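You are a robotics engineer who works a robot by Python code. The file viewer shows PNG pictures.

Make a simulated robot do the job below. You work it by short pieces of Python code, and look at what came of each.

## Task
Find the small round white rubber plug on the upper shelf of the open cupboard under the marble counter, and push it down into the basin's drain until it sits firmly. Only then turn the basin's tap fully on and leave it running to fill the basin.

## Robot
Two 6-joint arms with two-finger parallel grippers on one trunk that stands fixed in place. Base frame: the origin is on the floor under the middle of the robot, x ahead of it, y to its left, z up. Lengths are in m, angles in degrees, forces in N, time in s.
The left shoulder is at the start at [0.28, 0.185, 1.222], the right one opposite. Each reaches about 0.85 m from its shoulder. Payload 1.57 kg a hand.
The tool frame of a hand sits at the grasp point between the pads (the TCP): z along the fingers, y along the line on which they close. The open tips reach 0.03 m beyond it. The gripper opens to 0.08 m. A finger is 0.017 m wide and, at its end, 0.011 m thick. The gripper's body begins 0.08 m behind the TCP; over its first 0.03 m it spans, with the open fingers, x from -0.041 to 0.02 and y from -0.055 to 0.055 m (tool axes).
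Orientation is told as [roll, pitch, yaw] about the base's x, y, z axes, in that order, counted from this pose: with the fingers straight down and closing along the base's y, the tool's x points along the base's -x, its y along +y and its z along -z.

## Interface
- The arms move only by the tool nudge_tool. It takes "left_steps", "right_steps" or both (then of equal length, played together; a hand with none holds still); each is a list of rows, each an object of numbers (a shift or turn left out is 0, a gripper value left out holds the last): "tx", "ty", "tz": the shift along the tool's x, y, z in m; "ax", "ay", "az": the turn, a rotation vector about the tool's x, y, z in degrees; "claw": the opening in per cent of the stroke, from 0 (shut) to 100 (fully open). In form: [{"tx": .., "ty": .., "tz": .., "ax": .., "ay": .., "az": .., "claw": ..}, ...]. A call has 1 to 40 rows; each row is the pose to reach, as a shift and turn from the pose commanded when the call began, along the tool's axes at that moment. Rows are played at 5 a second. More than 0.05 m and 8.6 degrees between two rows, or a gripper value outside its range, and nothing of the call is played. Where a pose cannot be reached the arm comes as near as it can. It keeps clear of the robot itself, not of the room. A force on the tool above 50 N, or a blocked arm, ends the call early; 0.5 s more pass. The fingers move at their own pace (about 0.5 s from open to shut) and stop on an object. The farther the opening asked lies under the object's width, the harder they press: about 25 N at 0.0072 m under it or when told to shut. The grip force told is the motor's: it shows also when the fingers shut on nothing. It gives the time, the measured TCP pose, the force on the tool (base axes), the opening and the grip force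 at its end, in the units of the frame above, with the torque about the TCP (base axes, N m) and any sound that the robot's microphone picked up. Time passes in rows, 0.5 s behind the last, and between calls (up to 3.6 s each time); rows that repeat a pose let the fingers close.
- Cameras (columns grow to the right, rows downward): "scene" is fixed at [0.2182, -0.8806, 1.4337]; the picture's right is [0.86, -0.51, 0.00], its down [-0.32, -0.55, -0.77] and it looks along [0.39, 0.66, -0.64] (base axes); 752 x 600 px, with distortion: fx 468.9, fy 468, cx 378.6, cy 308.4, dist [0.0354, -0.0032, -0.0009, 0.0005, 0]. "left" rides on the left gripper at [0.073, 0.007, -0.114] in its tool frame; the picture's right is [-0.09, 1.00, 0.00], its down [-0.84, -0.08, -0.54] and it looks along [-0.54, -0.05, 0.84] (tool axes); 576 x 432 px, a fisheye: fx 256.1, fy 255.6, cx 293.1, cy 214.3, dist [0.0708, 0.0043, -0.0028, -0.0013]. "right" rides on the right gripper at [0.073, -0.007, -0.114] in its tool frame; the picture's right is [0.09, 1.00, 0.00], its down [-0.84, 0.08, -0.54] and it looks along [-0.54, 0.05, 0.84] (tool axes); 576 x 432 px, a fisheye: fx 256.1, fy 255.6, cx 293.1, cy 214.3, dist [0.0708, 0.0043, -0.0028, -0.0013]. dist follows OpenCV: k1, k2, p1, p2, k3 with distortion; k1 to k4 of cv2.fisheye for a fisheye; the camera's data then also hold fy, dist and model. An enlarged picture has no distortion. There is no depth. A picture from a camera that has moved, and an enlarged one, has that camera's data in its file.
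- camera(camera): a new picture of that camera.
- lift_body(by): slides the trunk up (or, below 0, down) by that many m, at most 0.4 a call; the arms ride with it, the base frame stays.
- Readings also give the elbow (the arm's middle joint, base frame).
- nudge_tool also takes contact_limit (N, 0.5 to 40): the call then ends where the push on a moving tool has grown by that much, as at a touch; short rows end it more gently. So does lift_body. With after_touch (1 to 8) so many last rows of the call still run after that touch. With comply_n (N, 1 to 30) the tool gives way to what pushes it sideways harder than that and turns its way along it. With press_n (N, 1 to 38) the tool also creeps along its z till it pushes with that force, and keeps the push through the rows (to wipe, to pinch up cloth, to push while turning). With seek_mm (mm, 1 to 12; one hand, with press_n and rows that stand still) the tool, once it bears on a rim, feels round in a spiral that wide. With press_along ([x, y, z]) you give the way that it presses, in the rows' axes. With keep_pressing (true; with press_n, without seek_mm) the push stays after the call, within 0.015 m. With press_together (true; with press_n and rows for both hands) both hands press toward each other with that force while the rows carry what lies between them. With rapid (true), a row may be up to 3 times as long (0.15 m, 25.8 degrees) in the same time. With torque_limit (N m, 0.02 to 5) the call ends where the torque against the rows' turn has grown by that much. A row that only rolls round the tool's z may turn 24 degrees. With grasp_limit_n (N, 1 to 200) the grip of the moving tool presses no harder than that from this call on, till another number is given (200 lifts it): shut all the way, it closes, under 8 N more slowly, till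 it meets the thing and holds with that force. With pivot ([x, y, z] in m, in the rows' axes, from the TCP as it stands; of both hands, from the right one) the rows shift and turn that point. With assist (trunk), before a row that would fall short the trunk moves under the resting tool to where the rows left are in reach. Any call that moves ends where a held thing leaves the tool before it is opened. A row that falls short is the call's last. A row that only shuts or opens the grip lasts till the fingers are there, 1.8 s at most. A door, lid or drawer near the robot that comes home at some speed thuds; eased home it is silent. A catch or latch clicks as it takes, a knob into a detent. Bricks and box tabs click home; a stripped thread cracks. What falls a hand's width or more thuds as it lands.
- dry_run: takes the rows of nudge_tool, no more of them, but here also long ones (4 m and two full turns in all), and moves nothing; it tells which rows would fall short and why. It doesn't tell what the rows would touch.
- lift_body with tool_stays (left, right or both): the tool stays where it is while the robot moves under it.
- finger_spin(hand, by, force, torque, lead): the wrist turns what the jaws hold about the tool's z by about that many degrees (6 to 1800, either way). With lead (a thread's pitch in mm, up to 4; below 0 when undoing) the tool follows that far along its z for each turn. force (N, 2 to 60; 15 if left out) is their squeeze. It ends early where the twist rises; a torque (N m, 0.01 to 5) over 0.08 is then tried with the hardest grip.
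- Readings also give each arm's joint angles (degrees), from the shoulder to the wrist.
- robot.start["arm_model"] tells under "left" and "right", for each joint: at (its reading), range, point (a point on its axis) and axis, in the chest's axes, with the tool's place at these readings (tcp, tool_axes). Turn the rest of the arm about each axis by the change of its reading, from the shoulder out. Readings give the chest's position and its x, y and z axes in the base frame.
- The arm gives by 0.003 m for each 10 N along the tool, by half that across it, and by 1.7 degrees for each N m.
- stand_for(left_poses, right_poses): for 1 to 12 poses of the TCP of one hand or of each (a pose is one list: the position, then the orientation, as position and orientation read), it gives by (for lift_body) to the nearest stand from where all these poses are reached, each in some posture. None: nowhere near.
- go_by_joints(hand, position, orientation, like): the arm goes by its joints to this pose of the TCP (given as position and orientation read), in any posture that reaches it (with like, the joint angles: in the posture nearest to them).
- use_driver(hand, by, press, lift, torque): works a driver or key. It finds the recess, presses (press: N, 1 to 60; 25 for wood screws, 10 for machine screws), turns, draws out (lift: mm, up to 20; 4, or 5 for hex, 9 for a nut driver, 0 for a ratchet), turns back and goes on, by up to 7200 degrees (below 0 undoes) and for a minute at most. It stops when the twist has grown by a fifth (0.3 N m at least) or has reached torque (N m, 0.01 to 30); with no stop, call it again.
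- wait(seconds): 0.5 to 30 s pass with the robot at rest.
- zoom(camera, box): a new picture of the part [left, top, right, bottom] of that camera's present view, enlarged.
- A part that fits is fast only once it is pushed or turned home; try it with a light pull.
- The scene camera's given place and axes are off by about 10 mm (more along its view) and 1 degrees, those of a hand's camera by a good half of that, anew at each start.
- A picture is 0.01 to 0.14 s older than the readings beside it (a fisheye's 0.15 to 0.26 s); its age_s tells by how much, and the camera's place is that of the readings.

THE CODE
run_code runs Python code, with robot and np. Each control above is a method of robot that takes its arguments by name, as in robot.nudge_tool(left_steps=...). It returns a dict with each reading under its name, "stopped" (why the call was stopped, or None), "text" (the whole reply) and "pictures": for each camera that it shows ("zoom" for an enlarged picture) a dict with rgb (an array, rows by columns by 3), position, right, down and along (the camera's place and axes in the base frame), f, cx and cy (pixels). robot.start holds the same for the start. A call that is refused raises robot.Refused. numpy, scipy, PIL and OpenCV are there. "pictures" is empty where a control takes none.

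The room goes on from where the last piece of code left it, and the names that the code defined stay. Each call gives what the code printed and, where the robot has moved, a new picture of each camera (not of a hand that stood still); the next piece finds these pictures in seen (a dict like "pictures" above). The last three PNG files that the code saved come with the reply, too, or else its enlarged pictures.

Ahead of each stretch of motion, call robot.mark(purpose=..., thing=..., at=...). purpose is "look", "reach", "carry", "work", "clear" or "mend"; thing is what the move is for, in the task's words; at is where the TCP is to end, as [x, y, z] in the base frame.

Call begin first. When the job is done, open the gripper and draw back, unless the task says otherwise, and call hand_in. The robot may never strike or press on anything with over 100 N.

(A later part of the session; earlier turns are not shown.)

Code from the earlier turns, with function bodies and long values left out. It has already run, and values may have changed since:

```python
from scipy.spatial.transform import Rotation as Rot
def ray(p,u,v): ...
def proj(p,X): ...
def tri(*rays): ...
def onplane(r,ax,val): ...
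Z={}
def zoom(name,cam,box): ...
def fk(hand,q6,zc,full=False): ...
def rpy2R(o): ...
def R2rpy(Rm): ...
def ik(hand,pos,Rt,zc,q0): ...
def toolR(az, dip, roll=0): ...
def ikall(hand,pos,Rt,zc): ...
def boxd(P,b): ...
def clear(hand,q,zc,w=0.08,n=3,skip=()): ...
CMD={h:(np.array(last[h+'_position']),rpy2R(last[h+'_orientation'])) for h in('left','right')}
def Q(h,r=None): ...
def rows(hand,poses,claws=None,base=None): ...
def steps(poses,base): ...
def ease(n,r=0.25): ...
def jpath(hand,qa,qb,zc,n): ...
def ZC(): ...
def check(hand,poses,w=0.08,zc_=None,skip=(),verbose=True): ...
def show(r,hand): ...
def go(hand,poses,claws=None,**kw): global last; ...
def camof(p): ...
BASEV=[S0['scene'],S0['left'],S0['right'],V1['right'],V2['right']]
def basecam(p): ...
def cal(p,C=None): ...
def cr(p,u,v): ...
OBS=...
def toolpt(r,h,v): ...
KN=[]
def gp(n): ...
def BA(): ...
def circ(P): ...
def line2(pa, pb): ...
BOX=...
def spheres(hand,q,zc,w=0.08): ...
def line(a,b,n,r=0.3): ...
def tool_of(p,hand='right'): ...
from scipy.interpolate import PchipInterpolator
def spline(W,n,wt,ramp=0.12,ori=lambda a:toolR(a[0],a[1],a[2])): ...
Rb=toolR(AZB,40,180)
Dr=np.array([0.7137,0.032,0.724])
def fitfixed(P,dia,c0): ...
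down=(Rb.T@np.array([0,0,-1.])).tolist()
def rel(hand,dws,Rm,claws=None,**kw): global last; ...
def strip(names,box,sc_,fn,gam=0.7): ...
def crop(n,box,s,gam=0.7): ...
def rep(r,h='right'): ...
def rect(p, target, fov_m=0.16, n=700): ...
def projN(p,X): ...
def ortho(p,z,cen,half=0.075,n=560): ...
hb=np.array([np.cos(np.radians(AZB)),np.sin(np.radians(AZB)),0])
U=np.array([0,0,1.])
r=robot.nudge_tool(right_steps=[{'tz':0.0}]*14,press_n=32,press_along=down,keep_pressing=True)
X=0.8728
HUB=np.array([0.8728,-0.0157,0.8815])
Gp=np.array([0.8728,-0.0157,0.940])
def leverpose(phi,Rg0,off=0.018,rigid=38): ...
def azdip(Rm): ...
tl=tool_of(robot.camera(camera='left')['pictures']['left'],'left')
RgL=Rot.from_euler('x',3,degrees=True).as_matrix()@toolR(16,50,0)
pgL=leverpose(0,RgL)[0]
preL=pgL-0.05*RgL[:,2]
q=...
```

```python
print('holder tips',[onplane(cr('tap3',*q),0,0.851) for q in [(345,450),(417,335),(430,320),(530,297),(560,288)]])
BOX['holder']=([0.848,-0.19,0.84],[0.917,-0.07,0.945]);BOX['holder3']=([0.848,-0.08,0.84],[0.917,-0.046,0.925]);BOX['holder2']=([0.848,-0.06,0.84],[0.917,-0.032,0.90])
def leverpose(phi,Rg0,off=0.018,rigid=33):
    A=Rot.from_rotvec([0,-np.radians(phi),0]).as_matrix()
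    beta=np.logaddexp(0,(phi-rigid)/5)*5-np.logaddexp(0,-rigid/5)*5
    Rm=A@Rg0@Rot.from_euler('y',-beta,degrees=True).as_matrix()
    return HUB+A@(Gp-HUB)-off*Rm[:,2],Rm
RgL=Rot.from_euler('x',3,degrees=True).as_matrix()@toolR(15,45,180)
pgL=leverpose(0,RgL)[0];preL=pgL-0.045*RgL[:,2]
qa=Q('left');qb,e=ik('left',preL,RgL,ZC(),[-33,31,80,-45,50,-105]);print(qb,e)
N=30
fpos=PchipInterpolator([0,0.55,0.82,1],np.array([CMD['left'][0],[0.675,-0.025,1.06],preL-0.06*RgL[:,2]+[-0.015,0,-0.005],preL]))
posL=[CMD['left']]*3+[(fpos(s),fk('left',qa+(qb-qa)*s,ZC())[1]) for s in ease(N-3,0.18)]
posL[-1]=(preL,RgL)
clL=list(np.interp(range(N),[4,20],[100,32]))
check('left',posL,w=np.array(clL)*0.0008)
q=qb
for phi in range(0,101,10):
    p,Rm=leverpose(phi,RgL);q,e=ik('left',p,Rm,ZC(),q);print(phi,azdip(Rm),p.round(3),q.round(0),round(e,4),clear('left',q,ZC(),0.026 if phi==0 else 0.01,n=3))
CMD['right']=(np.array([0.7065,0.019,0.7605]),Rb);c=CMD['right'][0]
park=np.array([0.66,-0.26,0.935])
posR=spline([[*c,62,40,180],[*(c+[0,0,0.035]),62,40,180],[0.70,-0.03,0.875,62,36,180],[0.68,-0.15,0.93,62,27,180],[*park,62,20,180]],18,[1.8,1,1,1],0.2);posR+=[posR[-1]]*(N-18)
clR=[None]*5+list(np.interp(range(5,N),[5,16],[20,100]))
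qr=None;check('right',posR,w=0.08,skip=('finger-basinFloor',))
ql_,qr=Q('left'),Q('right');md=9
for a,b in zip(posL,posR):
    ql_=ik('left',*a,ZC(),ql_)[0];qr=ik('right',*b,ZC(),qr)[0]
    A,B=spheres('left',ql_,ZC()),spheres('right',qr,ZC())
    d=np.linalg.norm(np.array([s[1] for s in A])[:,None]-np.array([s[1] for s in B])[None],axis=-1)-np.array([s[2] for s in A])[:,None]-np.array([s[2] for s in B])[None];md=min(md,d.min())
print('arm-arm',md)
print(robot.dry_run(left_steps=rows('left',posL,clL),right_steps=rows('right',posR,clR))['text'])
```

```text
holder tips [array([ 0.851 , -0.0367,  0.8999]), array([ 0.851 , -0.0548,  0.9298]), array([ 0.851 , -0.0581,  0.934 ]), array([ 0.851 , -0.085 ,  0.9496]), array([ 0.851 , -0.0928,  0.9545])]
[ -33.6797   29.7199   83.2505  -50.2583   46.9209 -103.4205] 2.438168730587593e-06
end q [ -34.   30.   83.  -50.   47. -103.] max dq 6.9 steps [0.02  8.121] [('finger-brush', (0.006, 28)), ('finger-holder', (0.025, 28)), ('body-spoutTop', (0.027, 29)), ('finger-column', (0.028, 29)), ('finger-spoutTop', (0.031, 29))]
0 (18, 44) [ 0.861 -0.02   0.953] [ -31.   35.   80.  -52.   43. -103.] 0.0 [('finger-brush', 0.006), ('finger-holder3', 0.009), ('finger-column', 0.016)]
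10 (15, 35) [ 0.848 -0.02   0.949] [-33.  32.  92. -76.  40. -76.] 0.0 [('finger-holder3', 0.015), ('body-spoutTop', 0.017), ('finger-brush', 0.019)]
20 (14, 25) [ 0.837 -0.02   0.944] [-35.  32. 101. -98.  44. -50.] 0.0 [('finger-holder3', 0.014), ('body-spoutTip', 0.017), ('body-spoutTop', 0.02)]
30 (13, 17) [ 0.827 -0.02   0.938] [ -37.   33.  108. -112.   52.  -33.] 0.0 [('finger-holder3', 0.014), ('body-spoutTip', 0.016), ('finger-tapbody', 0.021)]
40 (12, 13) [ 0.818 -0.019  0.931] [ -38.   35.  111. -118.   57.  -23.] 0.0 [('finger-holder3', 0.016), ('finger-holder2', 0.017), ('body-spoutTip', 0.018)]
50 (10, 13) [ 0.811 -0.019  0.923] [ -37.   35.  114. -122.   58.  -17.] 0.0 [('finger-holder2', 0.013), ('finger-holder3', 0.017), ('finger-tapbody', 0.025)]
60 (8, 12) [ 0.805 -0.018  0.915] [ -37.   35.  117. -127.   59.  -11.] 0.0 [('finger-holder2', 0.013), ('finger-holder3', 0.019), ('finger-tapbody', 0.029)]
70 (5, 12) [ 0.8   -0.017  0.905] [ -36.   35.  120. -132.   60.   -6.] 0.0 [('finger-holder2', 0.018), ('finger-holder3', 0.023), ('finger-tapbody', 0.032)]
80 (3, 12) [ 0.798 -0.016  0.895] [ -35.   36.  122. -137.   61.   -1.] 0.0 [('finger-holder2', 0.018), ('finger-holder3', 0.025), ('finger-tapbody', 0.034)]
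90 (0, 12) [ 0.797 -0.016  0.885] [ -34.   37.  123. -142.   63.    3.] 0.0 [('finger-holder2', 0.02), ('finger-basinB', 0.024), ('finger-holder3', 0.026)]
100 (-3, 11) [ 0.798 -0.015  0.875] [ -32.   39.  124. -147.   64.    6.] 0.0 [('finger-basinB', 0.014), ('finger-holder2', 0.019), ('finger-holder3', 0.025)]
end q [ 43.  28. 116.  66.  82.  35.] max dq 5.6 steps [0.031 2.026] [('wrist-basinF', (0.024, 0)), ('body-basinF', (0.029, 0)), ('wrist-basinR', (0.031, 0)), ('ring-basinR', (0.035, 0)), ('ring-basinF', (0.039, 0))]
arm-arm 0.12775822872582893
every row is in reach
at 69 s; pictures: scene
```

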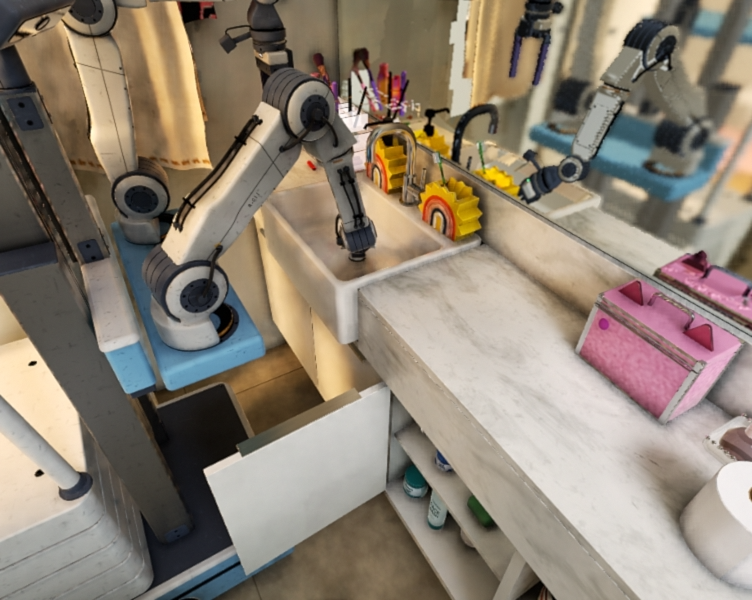

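```python
robot.mark(purpose='work',thing='small round white rubber plug',at=[0.7085,0.022,0.7575])
r=rel('right',[0.006*U,0.013*U,0.019*U,0.020*U+0.001*hb,0.020*U+0.002*hb,0.020*U+0.003*hb,0.019*U+0.003*hb,0.012*U+0.003*hb,0.004*U+0.003*hb,-0.001*U+0.003*hb,-0.002*U+0.003*hb],Rb,[None,None,None,42,42,42,42,42,42,42,42]);rep(r)
V24=robot.camera(camera='right')['pictures']['right'];BASEV.append(V24);print(tool_of(V24)[0])
zoom('l24','left',[222,157,272,207]);zoom('s24','scene',[322,222,392,292]);zoom('r24','right',[235,140,365,270]);
```

```text
None [0.7088, 0.0216, 0.7573] [0.0, 50.0, -117.9] [0.2, 0.3, 0.0] None [-0.02, 0.01, 0.01] 0.034 []
[0.7082 0.0217 0.7577]
at 72 s; pictures: scene, right, 179_zoom.png, 180_zoom.png, 181_zoom.png
```

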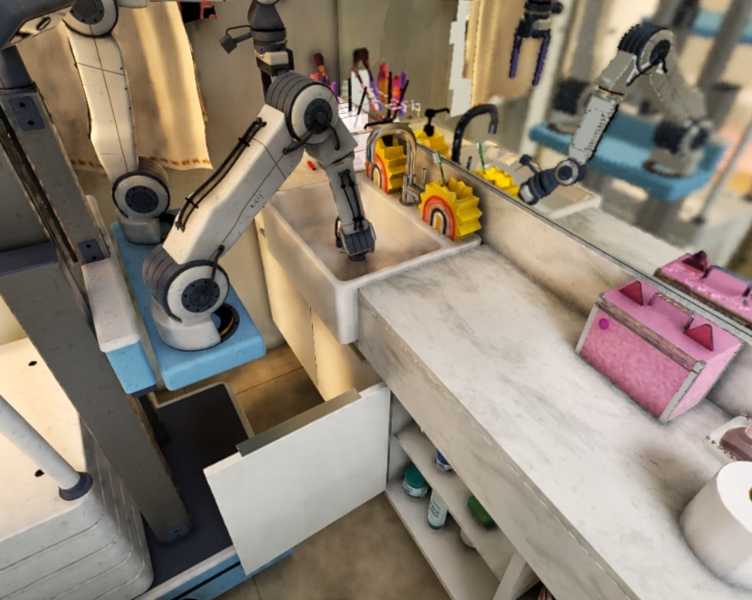

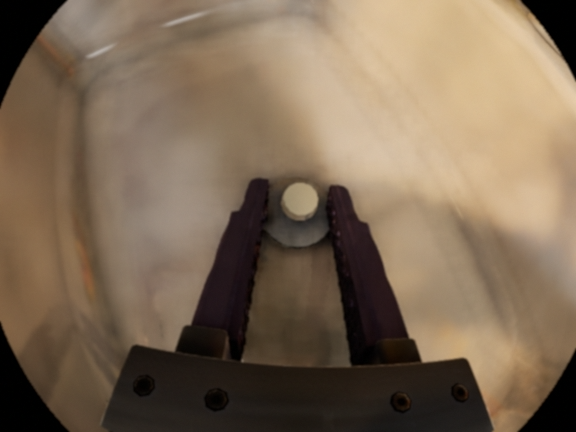

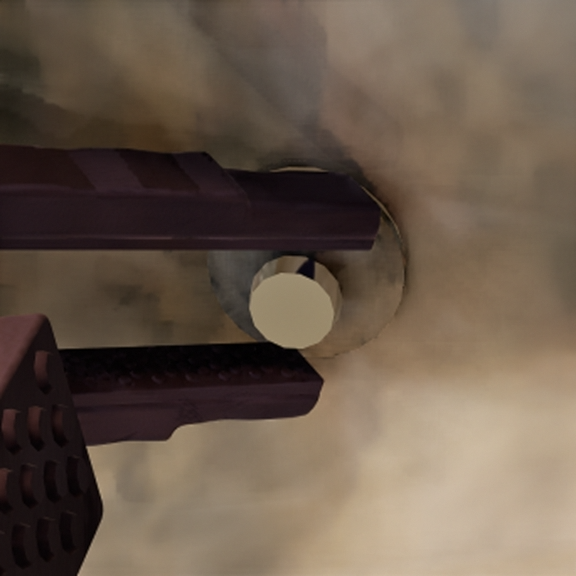

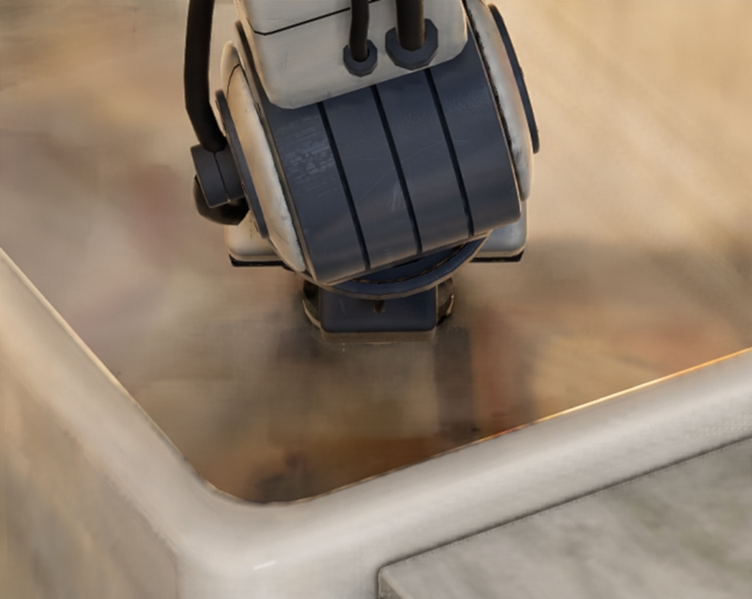

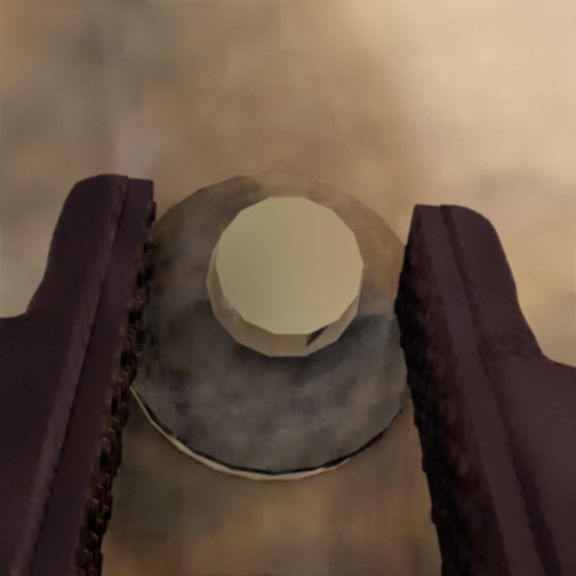

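```python
rt=Rb[:,1]
r=rel('right',[0.0007*rt]*7,Rb,[None,0,0,0,0,0,0],grasp_limit_n=10);rep(r)
zoom('l25','left',[222,157,272,207]);zoom('s25','scene',[322,222,392,292]);zoom('r25','right',[235,140,365,270]);
r=rel('right',[0.0008*U]+[0.0015*U]*5,Rb);rep(r)
zoom('l26','left',[222,157,272,207]);zoom('s26','scene',[322,222,392,292]);zoom('r26','right',[235,140,365,270]);
strip(['s22','s24','s25','s26'],(285,245,470,365),3,'a.png');strip(['l22','l24','l25','l26'],(190,150,425,375),2,'b.png');strip(['r21','r24','r25','r26'],(160,160,400,510),1.5,'c.png')
```

```text
None [0.7092, 0.0214, 0.7574] [0.0, 50.0, -118.0] [-0.1, 0.2, 0.6] [0.08, 0.28, 0.24] [0.01, 0.0, 0.03] 0.02 []
None [0.7095, 0.0216, 0.7574] [0.0, 50.0, -117.9] [-0.2, -0.4, -1.3] [-0.22, 0.11, -0.14] [0.0, 0.03, -0.01] 0.02 []
at 75 s; pictures: scene, right, a.png, b.png, c.png
```

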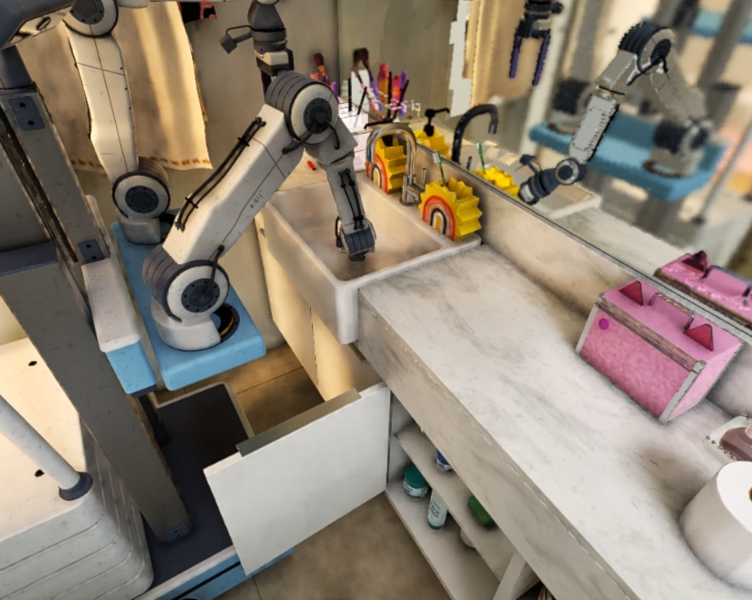

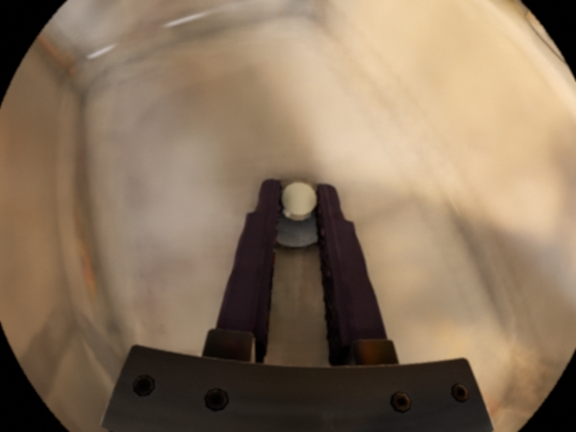

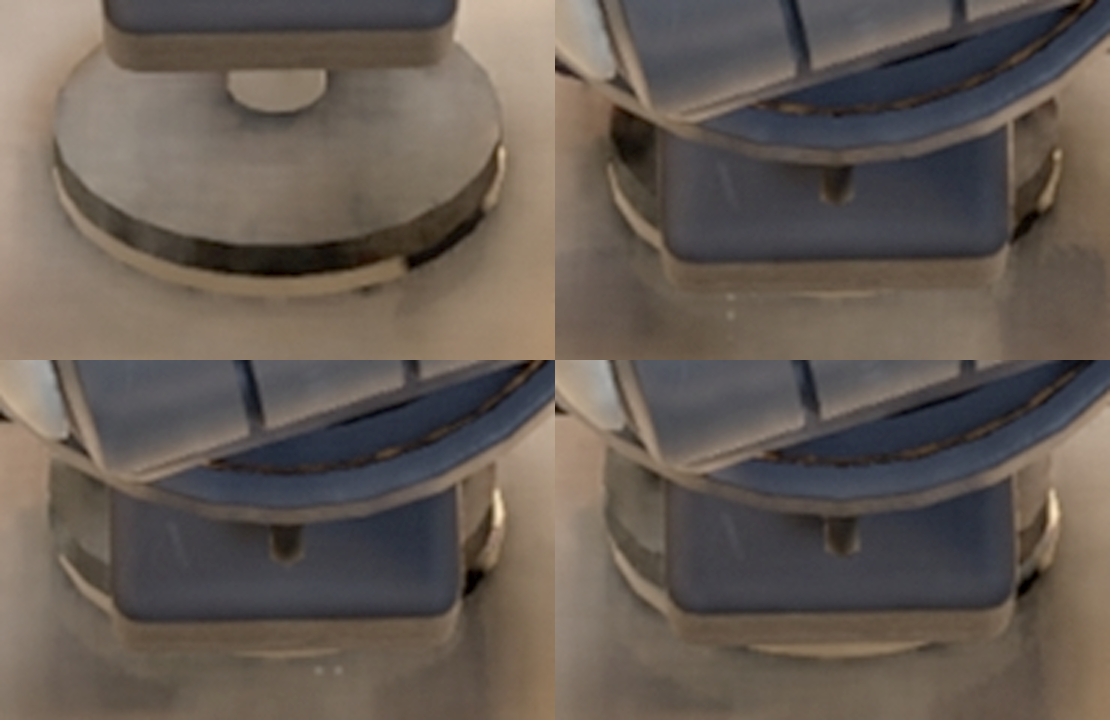

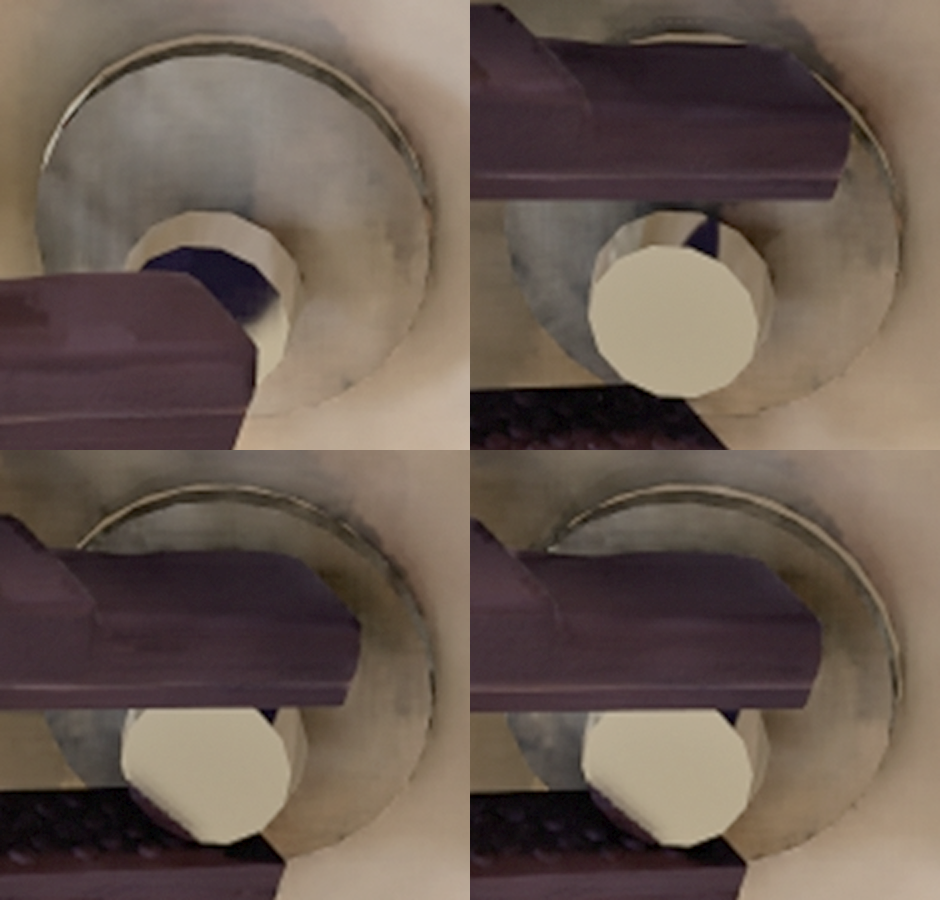

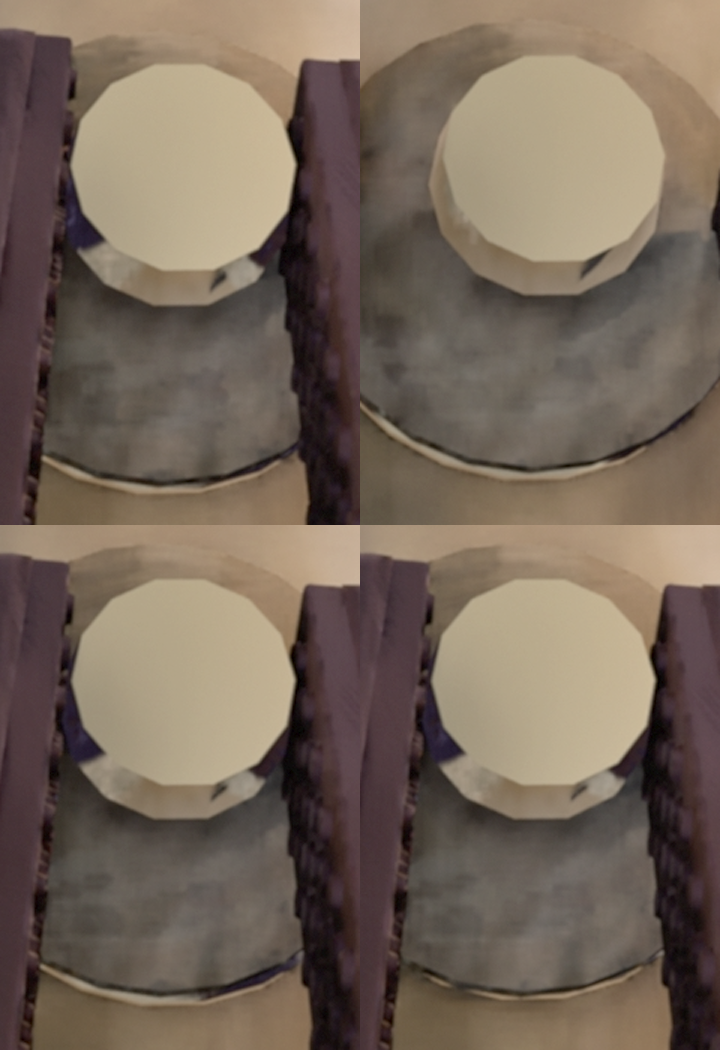

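```python
robot.mark(purpose='work',thing='small round white rubber plug',at=[0.709,0.0215,0.7575])
r=rel('right',[z*U for z in (0.006,0.022,0.04,0.052,0.055,0.048,0.034,0.019,0.008,0.002,-0.0008,-0.0013)],Rb);rep(r)
zoom('l27','left',[222,157,272,207]);zoom('s27','scene',[322,222,392,292]);zoom('r27','right',[235,140,365,270]);
strip(['s24','s27'],(285,245,470,365),3,'a.png');strip(['l22','l27'],(190,150,425,375),2,'b.png');strip(['r24','r27'],(160,160,400,510),1.5,'c.png')
```

```text
None [0.7085, 0.0206, 0.7565] [0.0, 50.0, -117.9] [0.5, 0.2, 0.8] None [0.03, 0.02, -0.01] 0.02 []
at 78 s; pictures: scene, a.png, b.png, c.png
```

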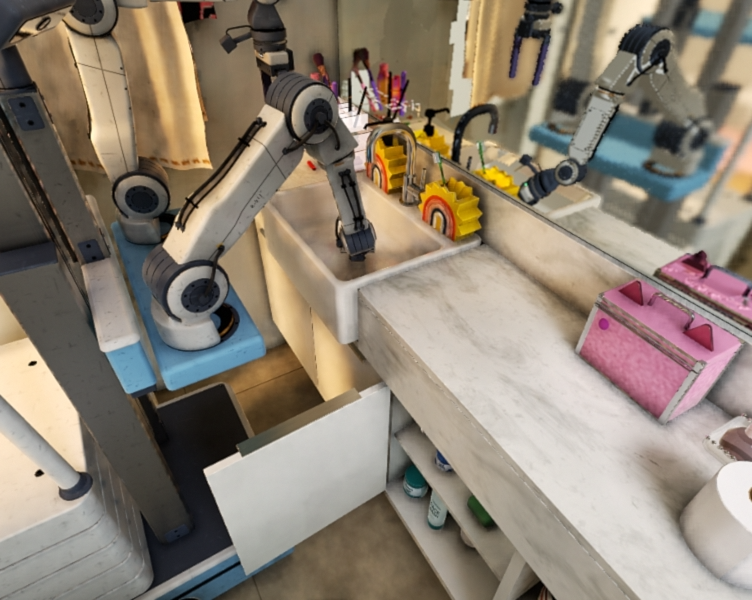

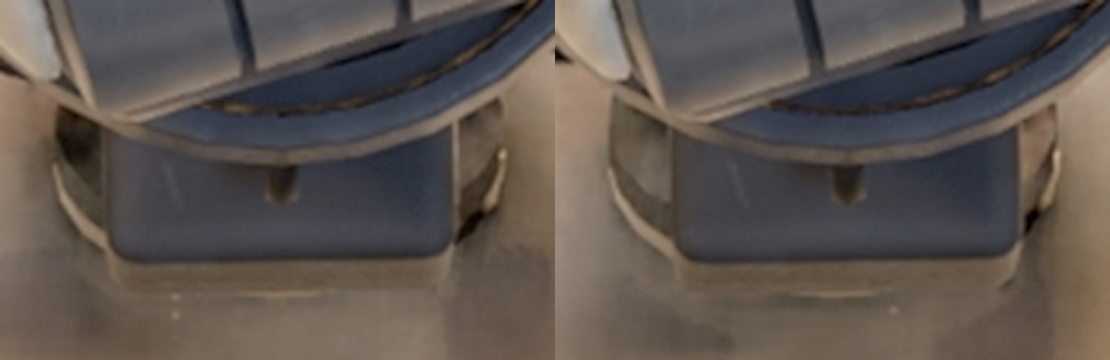

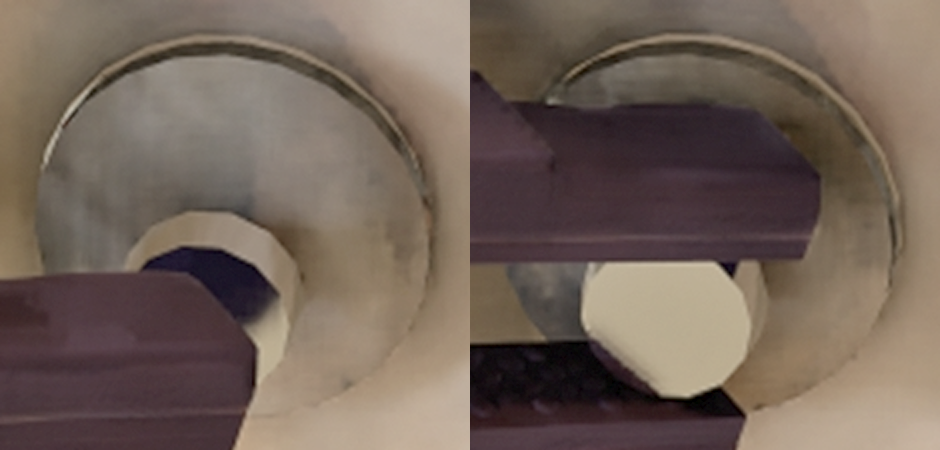

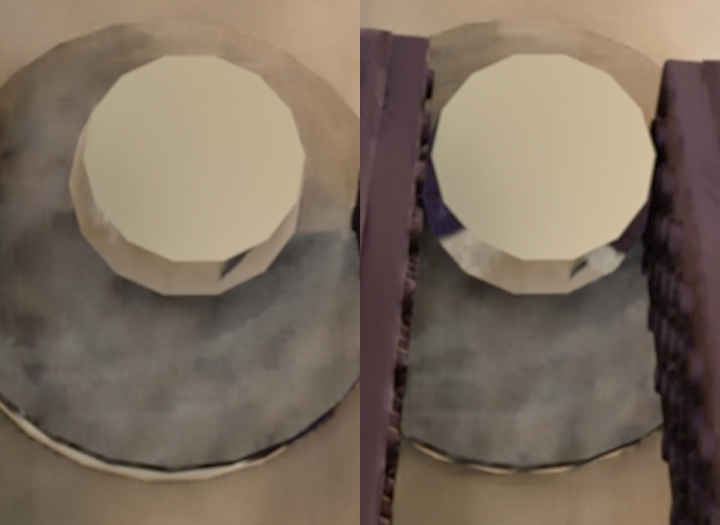

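```python
robot.mark(purpose='work',thing='small round white rubber plug',at=[0.707,0.0195,0.774])
b=-0.002*hb-0.001*rt
r=rel('right',[0*U,0*U,0*U,0.003*U,0.013*U+0.3*b,0.023*U+0.8*b,0.027*U+b,0.027*U+b,0.027*U+b,0.027*U+b,0.025*U+b,0.021*U+b],Rb,[40,40,40,40,40,40,40,40,0,0,0,0],grasp_limit_n=200);rep(r)
zoom('l28','left',[222,157,272,207]);zoom('s28','scene',[322,222,392,292]);
if r['stopped'] is None and r['right_gripper_width']<0.002:
    r=robot.nudge_tool(right_steps=[{'tz':0.0}]*15,press_n=36,press_along=down,keep_pressing=True);last=r;rep(r)
zoom('l29','left',[222,157,272,207]);zoom('s29','scene',[322,222,392,292]);
strip(['s28','s29'],(285,245,470,365),3,'a.png');strip(['l28','l29'],(190,150,425,375),2,'b.png')
```

```text
None [0.7069, 0.0186, 0.778] [0.0, 50.1, -118.0] [0.1, 0.1, -0.2] None [0.0, 0.03, 0.06] 0.0 []
None [0.7114, 0.0211, 0.7727] [1.0, 52.6, -117.1] [0.0, 0.0, 36.4] [-0.02, -0.06, 29.24] [0.58, -0.36, -0.02] 0.0 ['right_still pressing with: 36']
at 85 s; pictures: scene, right, a.png, b.png
```

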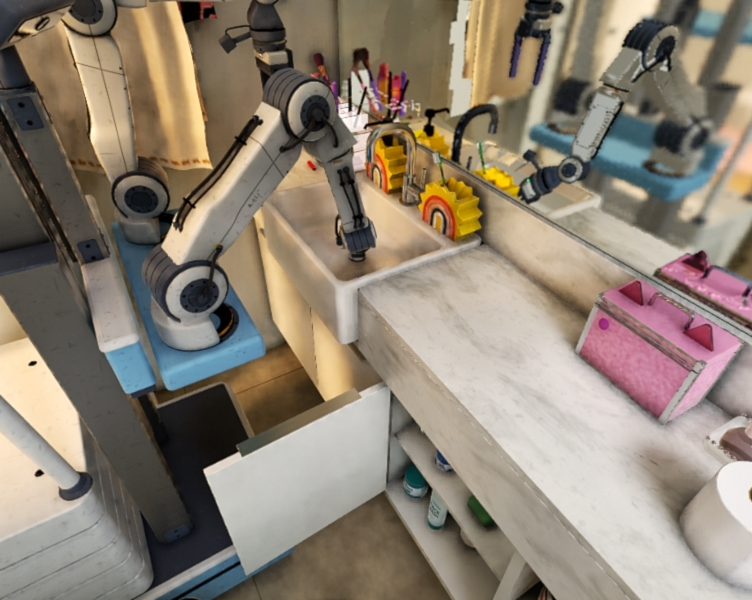

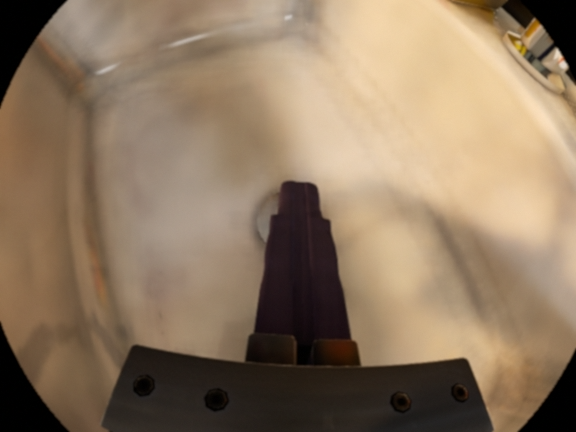

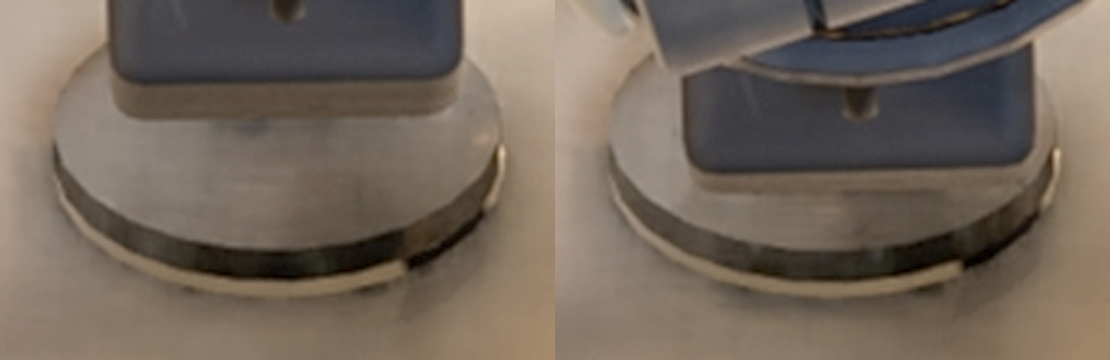

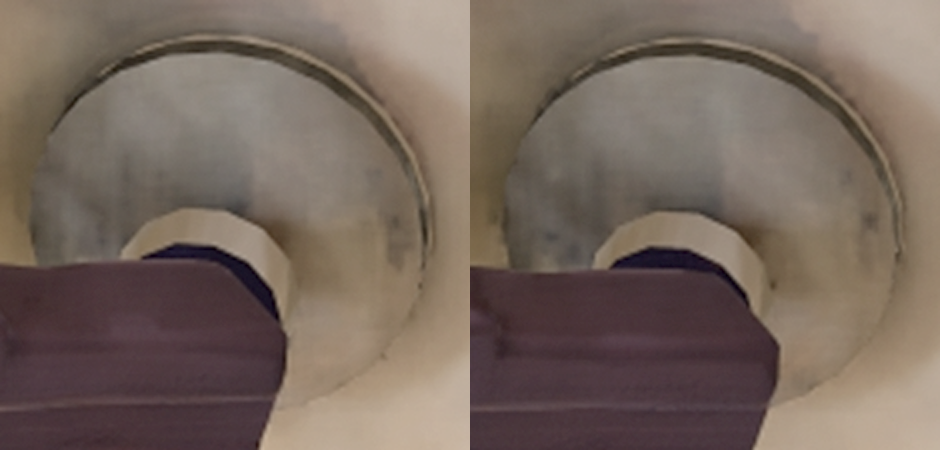

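```python
preL=pgL-0.036*RgL[:,2]+np.array([-0.017,-0.003,0])
qa=Q('left');qb,e=ik('left',preL,RgL,ZC(),[-33,31,80,-45,50,-105])
fpos=PchipInterpolator([0,0.55,0.82,1],np.array([CMD['left'][0],[0.67,-0.025,1.055],preL-0.055*RgL[:,2]+[-0.015,0,-0.003],preL]))
posL=[CMD['left']]*3+[(fpos(s),fk('left',qa+(qb-qa)*s,ZC())[1]) for s in ease(N-3,0.18)];posL[-1]=(preL,RgL)
mL=check('left',posL,w=np.array(clL)*0.0008)
CMD['right']=(np.array([0.708,0.019,0.758]),Rb);c=CMD['right'][0]
posR=spline([[*c,62,40,180],[*(c+[0,0,0.04]),62,40,180],[0.70,-0.03,0.875,62,36,180],[0.68,-0.15,0.93,62,27,180],[*park,62,20,180]],18,[1.8,1,1,1],0.2);posR+=[posR[-1]]*(N-18)
mR=check('right',posR,w=0.08,skip=('finger-basinFloor',))
d=robot.dry_run(left_steps=rows('left',posL,clL),right_steps=rows('right',posR,clR))['text'];print(d)
assert mL>0.01 and mR>0.01 and 'every row' in d
robot.mark(purpose='reach',thing="basin's tap",at=preL.tolist())
r=last=robot.nudge_tool(left_steps=rows('left',posL,clL),right_steps=rows('right',posR,clR));print(r['text'])
CMD['left']=posL[-1];CMD['right']=posR[-1]
V30=robot.camera(camera='right')['pictures']['right'];BASEV.append(V30)
L30=robot.camera(camera='left')['pictures']['left'];L30['isleft']=True;BASEV.append(L30)
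def zat(name,cam,p,X,h):
    u,v=proj(cal(p),X);Hh,Ww=p['rgb'].shape[:2];u=int(np.clip(u,h,Ww-h));v=int(np.clip(v,h,Hh-h));return zoom(name,cam,[u-h,v-h,u+h,v+h])
zat('l30','left',L30,Gp-[0.012,0,0],75);zat('r30','right',V30,Gp-[0.02,0,0.02],55);zoom('s30','scene',[365,125,455,215]);
```

```text
end q [ -35.   29.   87.  -52.   46. -100.] max dq 6.7 steps [0.02  8.147] [('finger-brush', (0.018, 28)), ('finger-holder', (0.024, 28)), ('finger-holder3', (0.026, 29)), ('body-spoutTop', (0.028, 28)), ('body-spoutTip', (0.032, 29))]
end q [ 43.  28. 117.  66.  82.  34.] max dq 5.5 steps [0.032 2.056] [('wrist-basinF', (0.022, 0)), ('wrist-basinR', (0.029, 0)), ('body-basinF', (0.03, 0)), ('ring-basinR', (0.034, 0)), ('ring-basinF', (0.039, 0))]
every row is in reach
t: 91.1
left_position: [0.8204, -0.028, 0.9788]
left_orientation: [-4.0, 45.5, -167.8]
left_ft_force: [-0.4, -1.0, -0.9]
left_moment: [0.03, 0.01, 0.01]
left_gripper_width: 0.0261
left_grasp_force: 0.0
left_joint angles: [-34.2, 28.6, 0.0, 86.3, -51.6, 46.2, -100.8]
left_elbow: [0.4358, 0.0792, 1.2261]
right_position: [0.6579, -0.2591, 0.933]
right_orientation: [-0.6, 70.0, -118.6]
right_ft_force: [0.2, -0.1, 0.0]
right_moment: [0.02, 0.03, -0.01]
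right_gripper_width: 0.0799
right_grasp_force: 0.1
right_joint angles: [43.1, 28.1, 0.0, 116.9, 66.4, 81.9, 34.2]
right_elbow: [0.4177, -0.3105, 1.228]
left joints allow a turn about the tool's z of: [70.0, -270.0]
right joints allow a turn about the tool's z of: [130.0, -200.0]
trunk travel left (down, up): [-0.55, 0.44]
chest position: [0.2793, 0.0005, 0.9542]
chest axes: [[1.0, 0.0, -0.0001], [0.0, 1.0, 0.0001], [0.0001, -0.0001, 1.0]]
at 91 s; pictures: scene, right, left, 208_zoom.png, 209_zoom.png, 210_zoom.png
```

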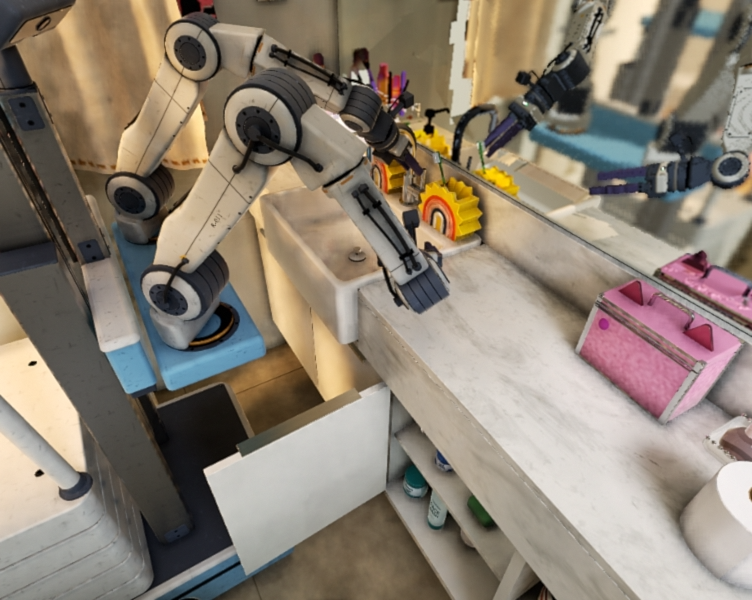

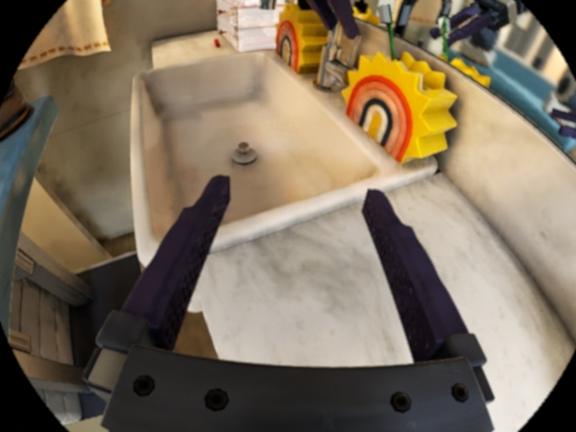

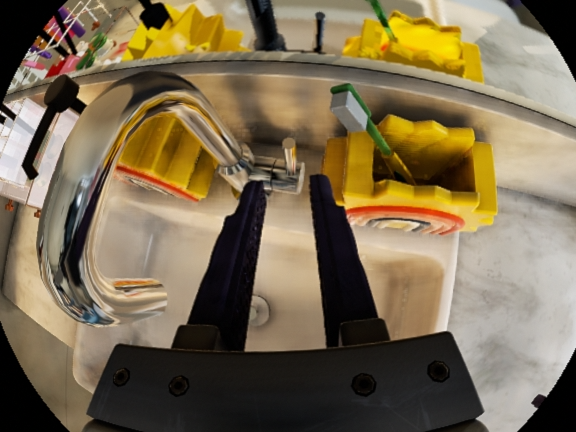

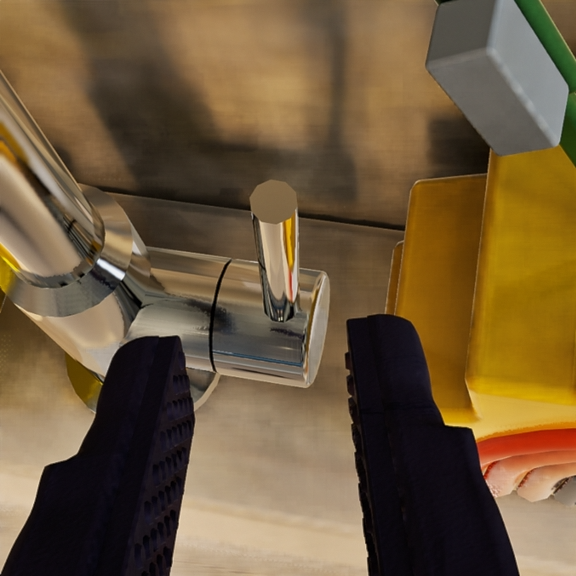

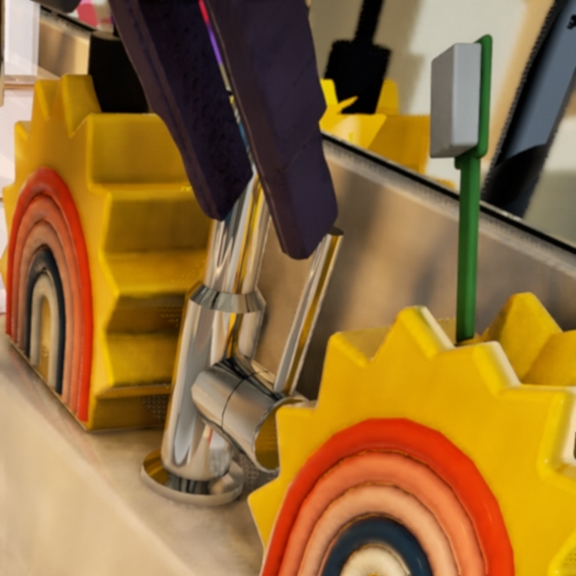

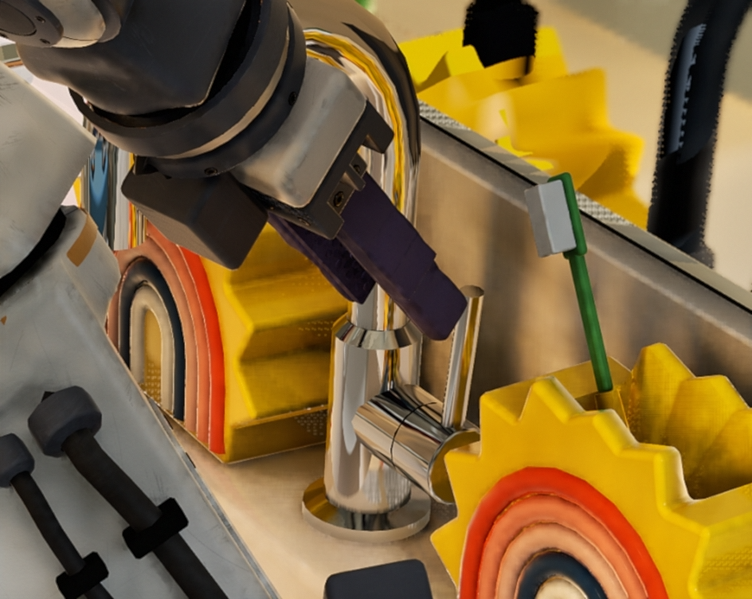

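```python
tl=tool_of(L30,'left');print(tl[0],R2rpy(tl[1]),CMD['left'][0],R2rpy(CMD['left'][1]))
print('pred finger mid',proj(cal(Z['l30']),tl[0]+tl[1]@np.array([0.0085,0,0.03])),'obs',(263.5,328))
KN.append(('l30',(263.5,328),tl[0]+tl[1]@np.array([0.0085,0,0.029])))
OBS['rodtop']=[('l30',274,201),('r30',331,232),('s30',472,291),('tap3',400,119)]
OBS['rodbase']=[('l30',281,304),('r30',284,388),('s30',454,424),('tap3',364,385)]
OBS['hubend']=[('l30',317,329),('r30',281,436),('s30',462,467)]
OBS['tapbase'].append(('r30',191,472))
BA()
print('brush corner',tri(cr('l30',426,67),cr('r30',431,60),cr('s30',525,190)),tri(cr('l30',497,155),cr('r30',430,157),cr('s30',539,255)))
print('holder corner',tri(cr('r30',329,336),cr('s30',482,395)),[onplane(cr('l30',*q),2,0.922) for q in [(415,182),(398,312)]])
zat('rp','right',V30,Dr+[0,0,0.01],22);
```

```text
[ 0.8199 -0.0281  0.9766] [  -4.1796   45.5802 -167.8873] [ 0.8189 -0.0306  0.9776] [  -4.151    45.7019 -167.9538]
pred finger mid [285.3692 339.1538] obs (263.5, 328)
s [-0.0017 -0.001   0.018 ] [-0.6313  1.1826 -0.3066]
l [ 0.0027 -0.0007  0.0065] [ 0.3258 -0.0266  0.0645]
r [-0.001  -0.0051  0.0089] [-0.3334 -0.5009 -0.4637]
drain [0.7159 0.0346 0.7211] [0.0002, 0.0005, 0.0006]
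shelfL [ 0.6338 -0.3012  0.4113] [0.0006, 0.0003, 0.0008]
shelfR [ 0.6315 -0.7015  0.4139] [0.0002, 0.0007, 0.0009]
cream [ 0.6967 -0.4335  0.4543] [0.0004, 0.0004]
creamTxt [ 0.6712 -0.4425  0.4265] [0.0002, 0.0, 0.0003]
gel [ 0.6813 -0.3482  0.2423] [0.0028, 0.0007, 0.0013, 0.0019]
gelTxt [ 0.6478 -0.3586  0.2023] [0.0014, 0.0014]
wash [ 0.6548 -0.4574  0.2416] [0.0037, 0.0016, 0.0023]
toner [ 0.6954 -0.3471  0.435 ] [0.0003, 0.0003]
botL [ 0.6037 -0.3127  0.1737] [0.0015, 0.0001, 0.0023, 0.0009]
tapbase [0.8741 0.0416 0.839 ] [0.0006, 0.0004, 0.0003]
tapcollar [0.8756 0.0417 0.9121] [0.001, 0.001]
knob [ 0.6904 -0.652   0.4388] [0.001, 0.0008, 0.0002]
disc [ 0.689  -0.6518  0.417 ] [0.0008, 0.0008, 0.0003]
rodtop [ 0.8755 -0.0136  0.9478] [0.0002, 0.0004, 0.0003, 0.0004]
rodbase [ 0.8762 -0.0084  0.8946] [0.0002, 0.0006, 0.0002, 0.0004]
hubend [ 0.876  -0.0157  0.88  ] [0.0004, 0.0006, 0.0004]
brush corner (array([ 0.8731, -0.0414,  0.9954]), [0.0002, 0.0002, 0.0002]) (array([ 0.8732, -0.0527,  0.9763]), [0.0002, 0.0006, 0.0005])
holder corner (array([ 0.8545, -0.0517,  0.9293]), [0.0, 0.0]) [array([ 0.8975, -0.0372,  0.922 ]), array([ 0.8675, -0.0387,  0.922 ])]
at 91 s; pictures: 212_zoom.png
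```

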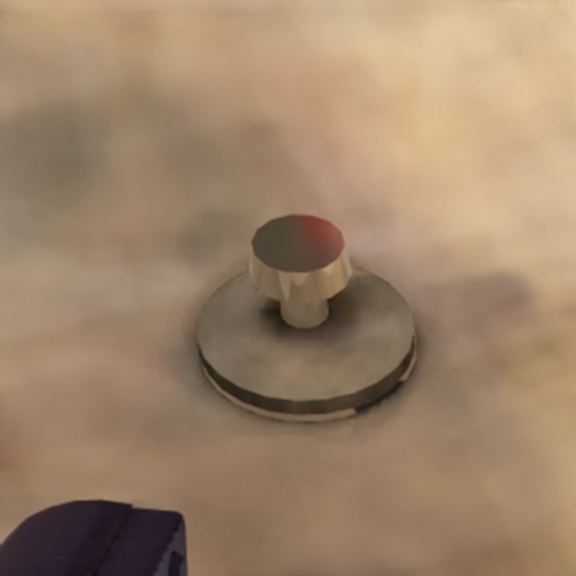

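```python
HUB=np.array([0.876,-0.0126,0.880]);Gp=np.array([0.8756,-0.0126,0.938])
RgL=Rot.from_euler('x',5,degrees=True).as_matrix()@toolR(13,45,180)
pgL=leverpose(0,RgL)[0]
CMD['left']=(np.array([0.820,-0.0285,0.9777]),CMD['left'][1])
BOX['brush']=([0.872,-0.066,0.974],[0.89,-0.041,1.01])
poses=line(CMD['left'],(pgL,RgL),9,0.25);check('left',poses,w=0.026)
robot.mark(purpose='reach',thing="basin's tap",at=pgL.tolist())
r=go('left',poses,contact_limit=4)
L31=robot.camera(camera='left')['pictures']['left'];L31['isleft']=True;BASEV.append(L31)
zat('l31','left',L31,Gp,60);zat('r31','right',V30,Gp-[0.02,0,0.02],55);
t=tool_of(L31,'left');gl=t[1].T@(Gp-t[0]);print('grip point in tool',gl)
if r['stopped'] is None and np.abs(gl-[0,0,0.018]).max()<0.003:
    r=go('left',[CMD['left']]*3,[0,0,0],grasp_limit_n=20)
    zat('l32','left',L31,Gp,60)
```

```text
end q [ -30.   35.   81.  -53.   42. -105.] max dq 1.0 steps [0.008 0.419] [('finger-holder3', (0.01, 5)), ('finger-brush', (0.012, 8)), ('finger-column', (0.013, 7)), ('finger-tapbody', (0.013, 8)), ('body-spoutTop', (0.015, 7))]
stopped None {'t': 93.9, 'left_position': [0.8625, -0.0177, 0.9502], 'left_orientation': [-7.1, 45.9, -171.7], 'left_ft_force': [-1.2, 0.6, 0.0], 'left_moment': [0.03, 0.02, -0.02], 'left_gripper_width': 0.0261, 'left_grasp_force': 0.1, 'left_joint angles': [-30.7, 35.6, 0.0, 80.5, -53.0, 42.9, -104.5], 'left_elbow': [0.4678, 0.072, 1.2022], "left joints allow a turn about the tool's z of": [60.0, -270.0], 'chest position': [0.2793, 0.0005, 0.9541]}
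cmd [ 0.8632 -0.0166  0.9504] [  -7.0108   45.9126 -172.    ]
grip point in tool [ 0.0012 -0.0012  0.018 ]
stopped None {'t': 95.0, 'left_position': [0.8625, -0.0179, 0.9499], 'left_orientation': [-7.5, 45.9, -172.1], 'left_ft_force': [-0.3, 0.0, 0.1], 'left_mean force': [-0.05, -0.21, 0.36], 'left_moment': [0.02, 0.08, 0.0], 'left_gripper_width': 0.0089, 'left_grasp_force': 19.1, 'left_joint angles': [-30.7, 35.7, 0.0, 80.4, -53.1, 43.2, -104.6], 'left_elbow': [0.4721, 0.072, 1.2007], "left joints allow a turn about the tool's z of": [60.0, -270.0], 'chest position': [0.2793, 0.0005, 0.9542]}
cmd [ 0.8632 -0.0166  0.9504] [  -7.0108   45.9126 -172.    ]
at 95 s; pictures: scene, left, 215_zoom.png, 216_zoom.png, 218_zoom.png
```

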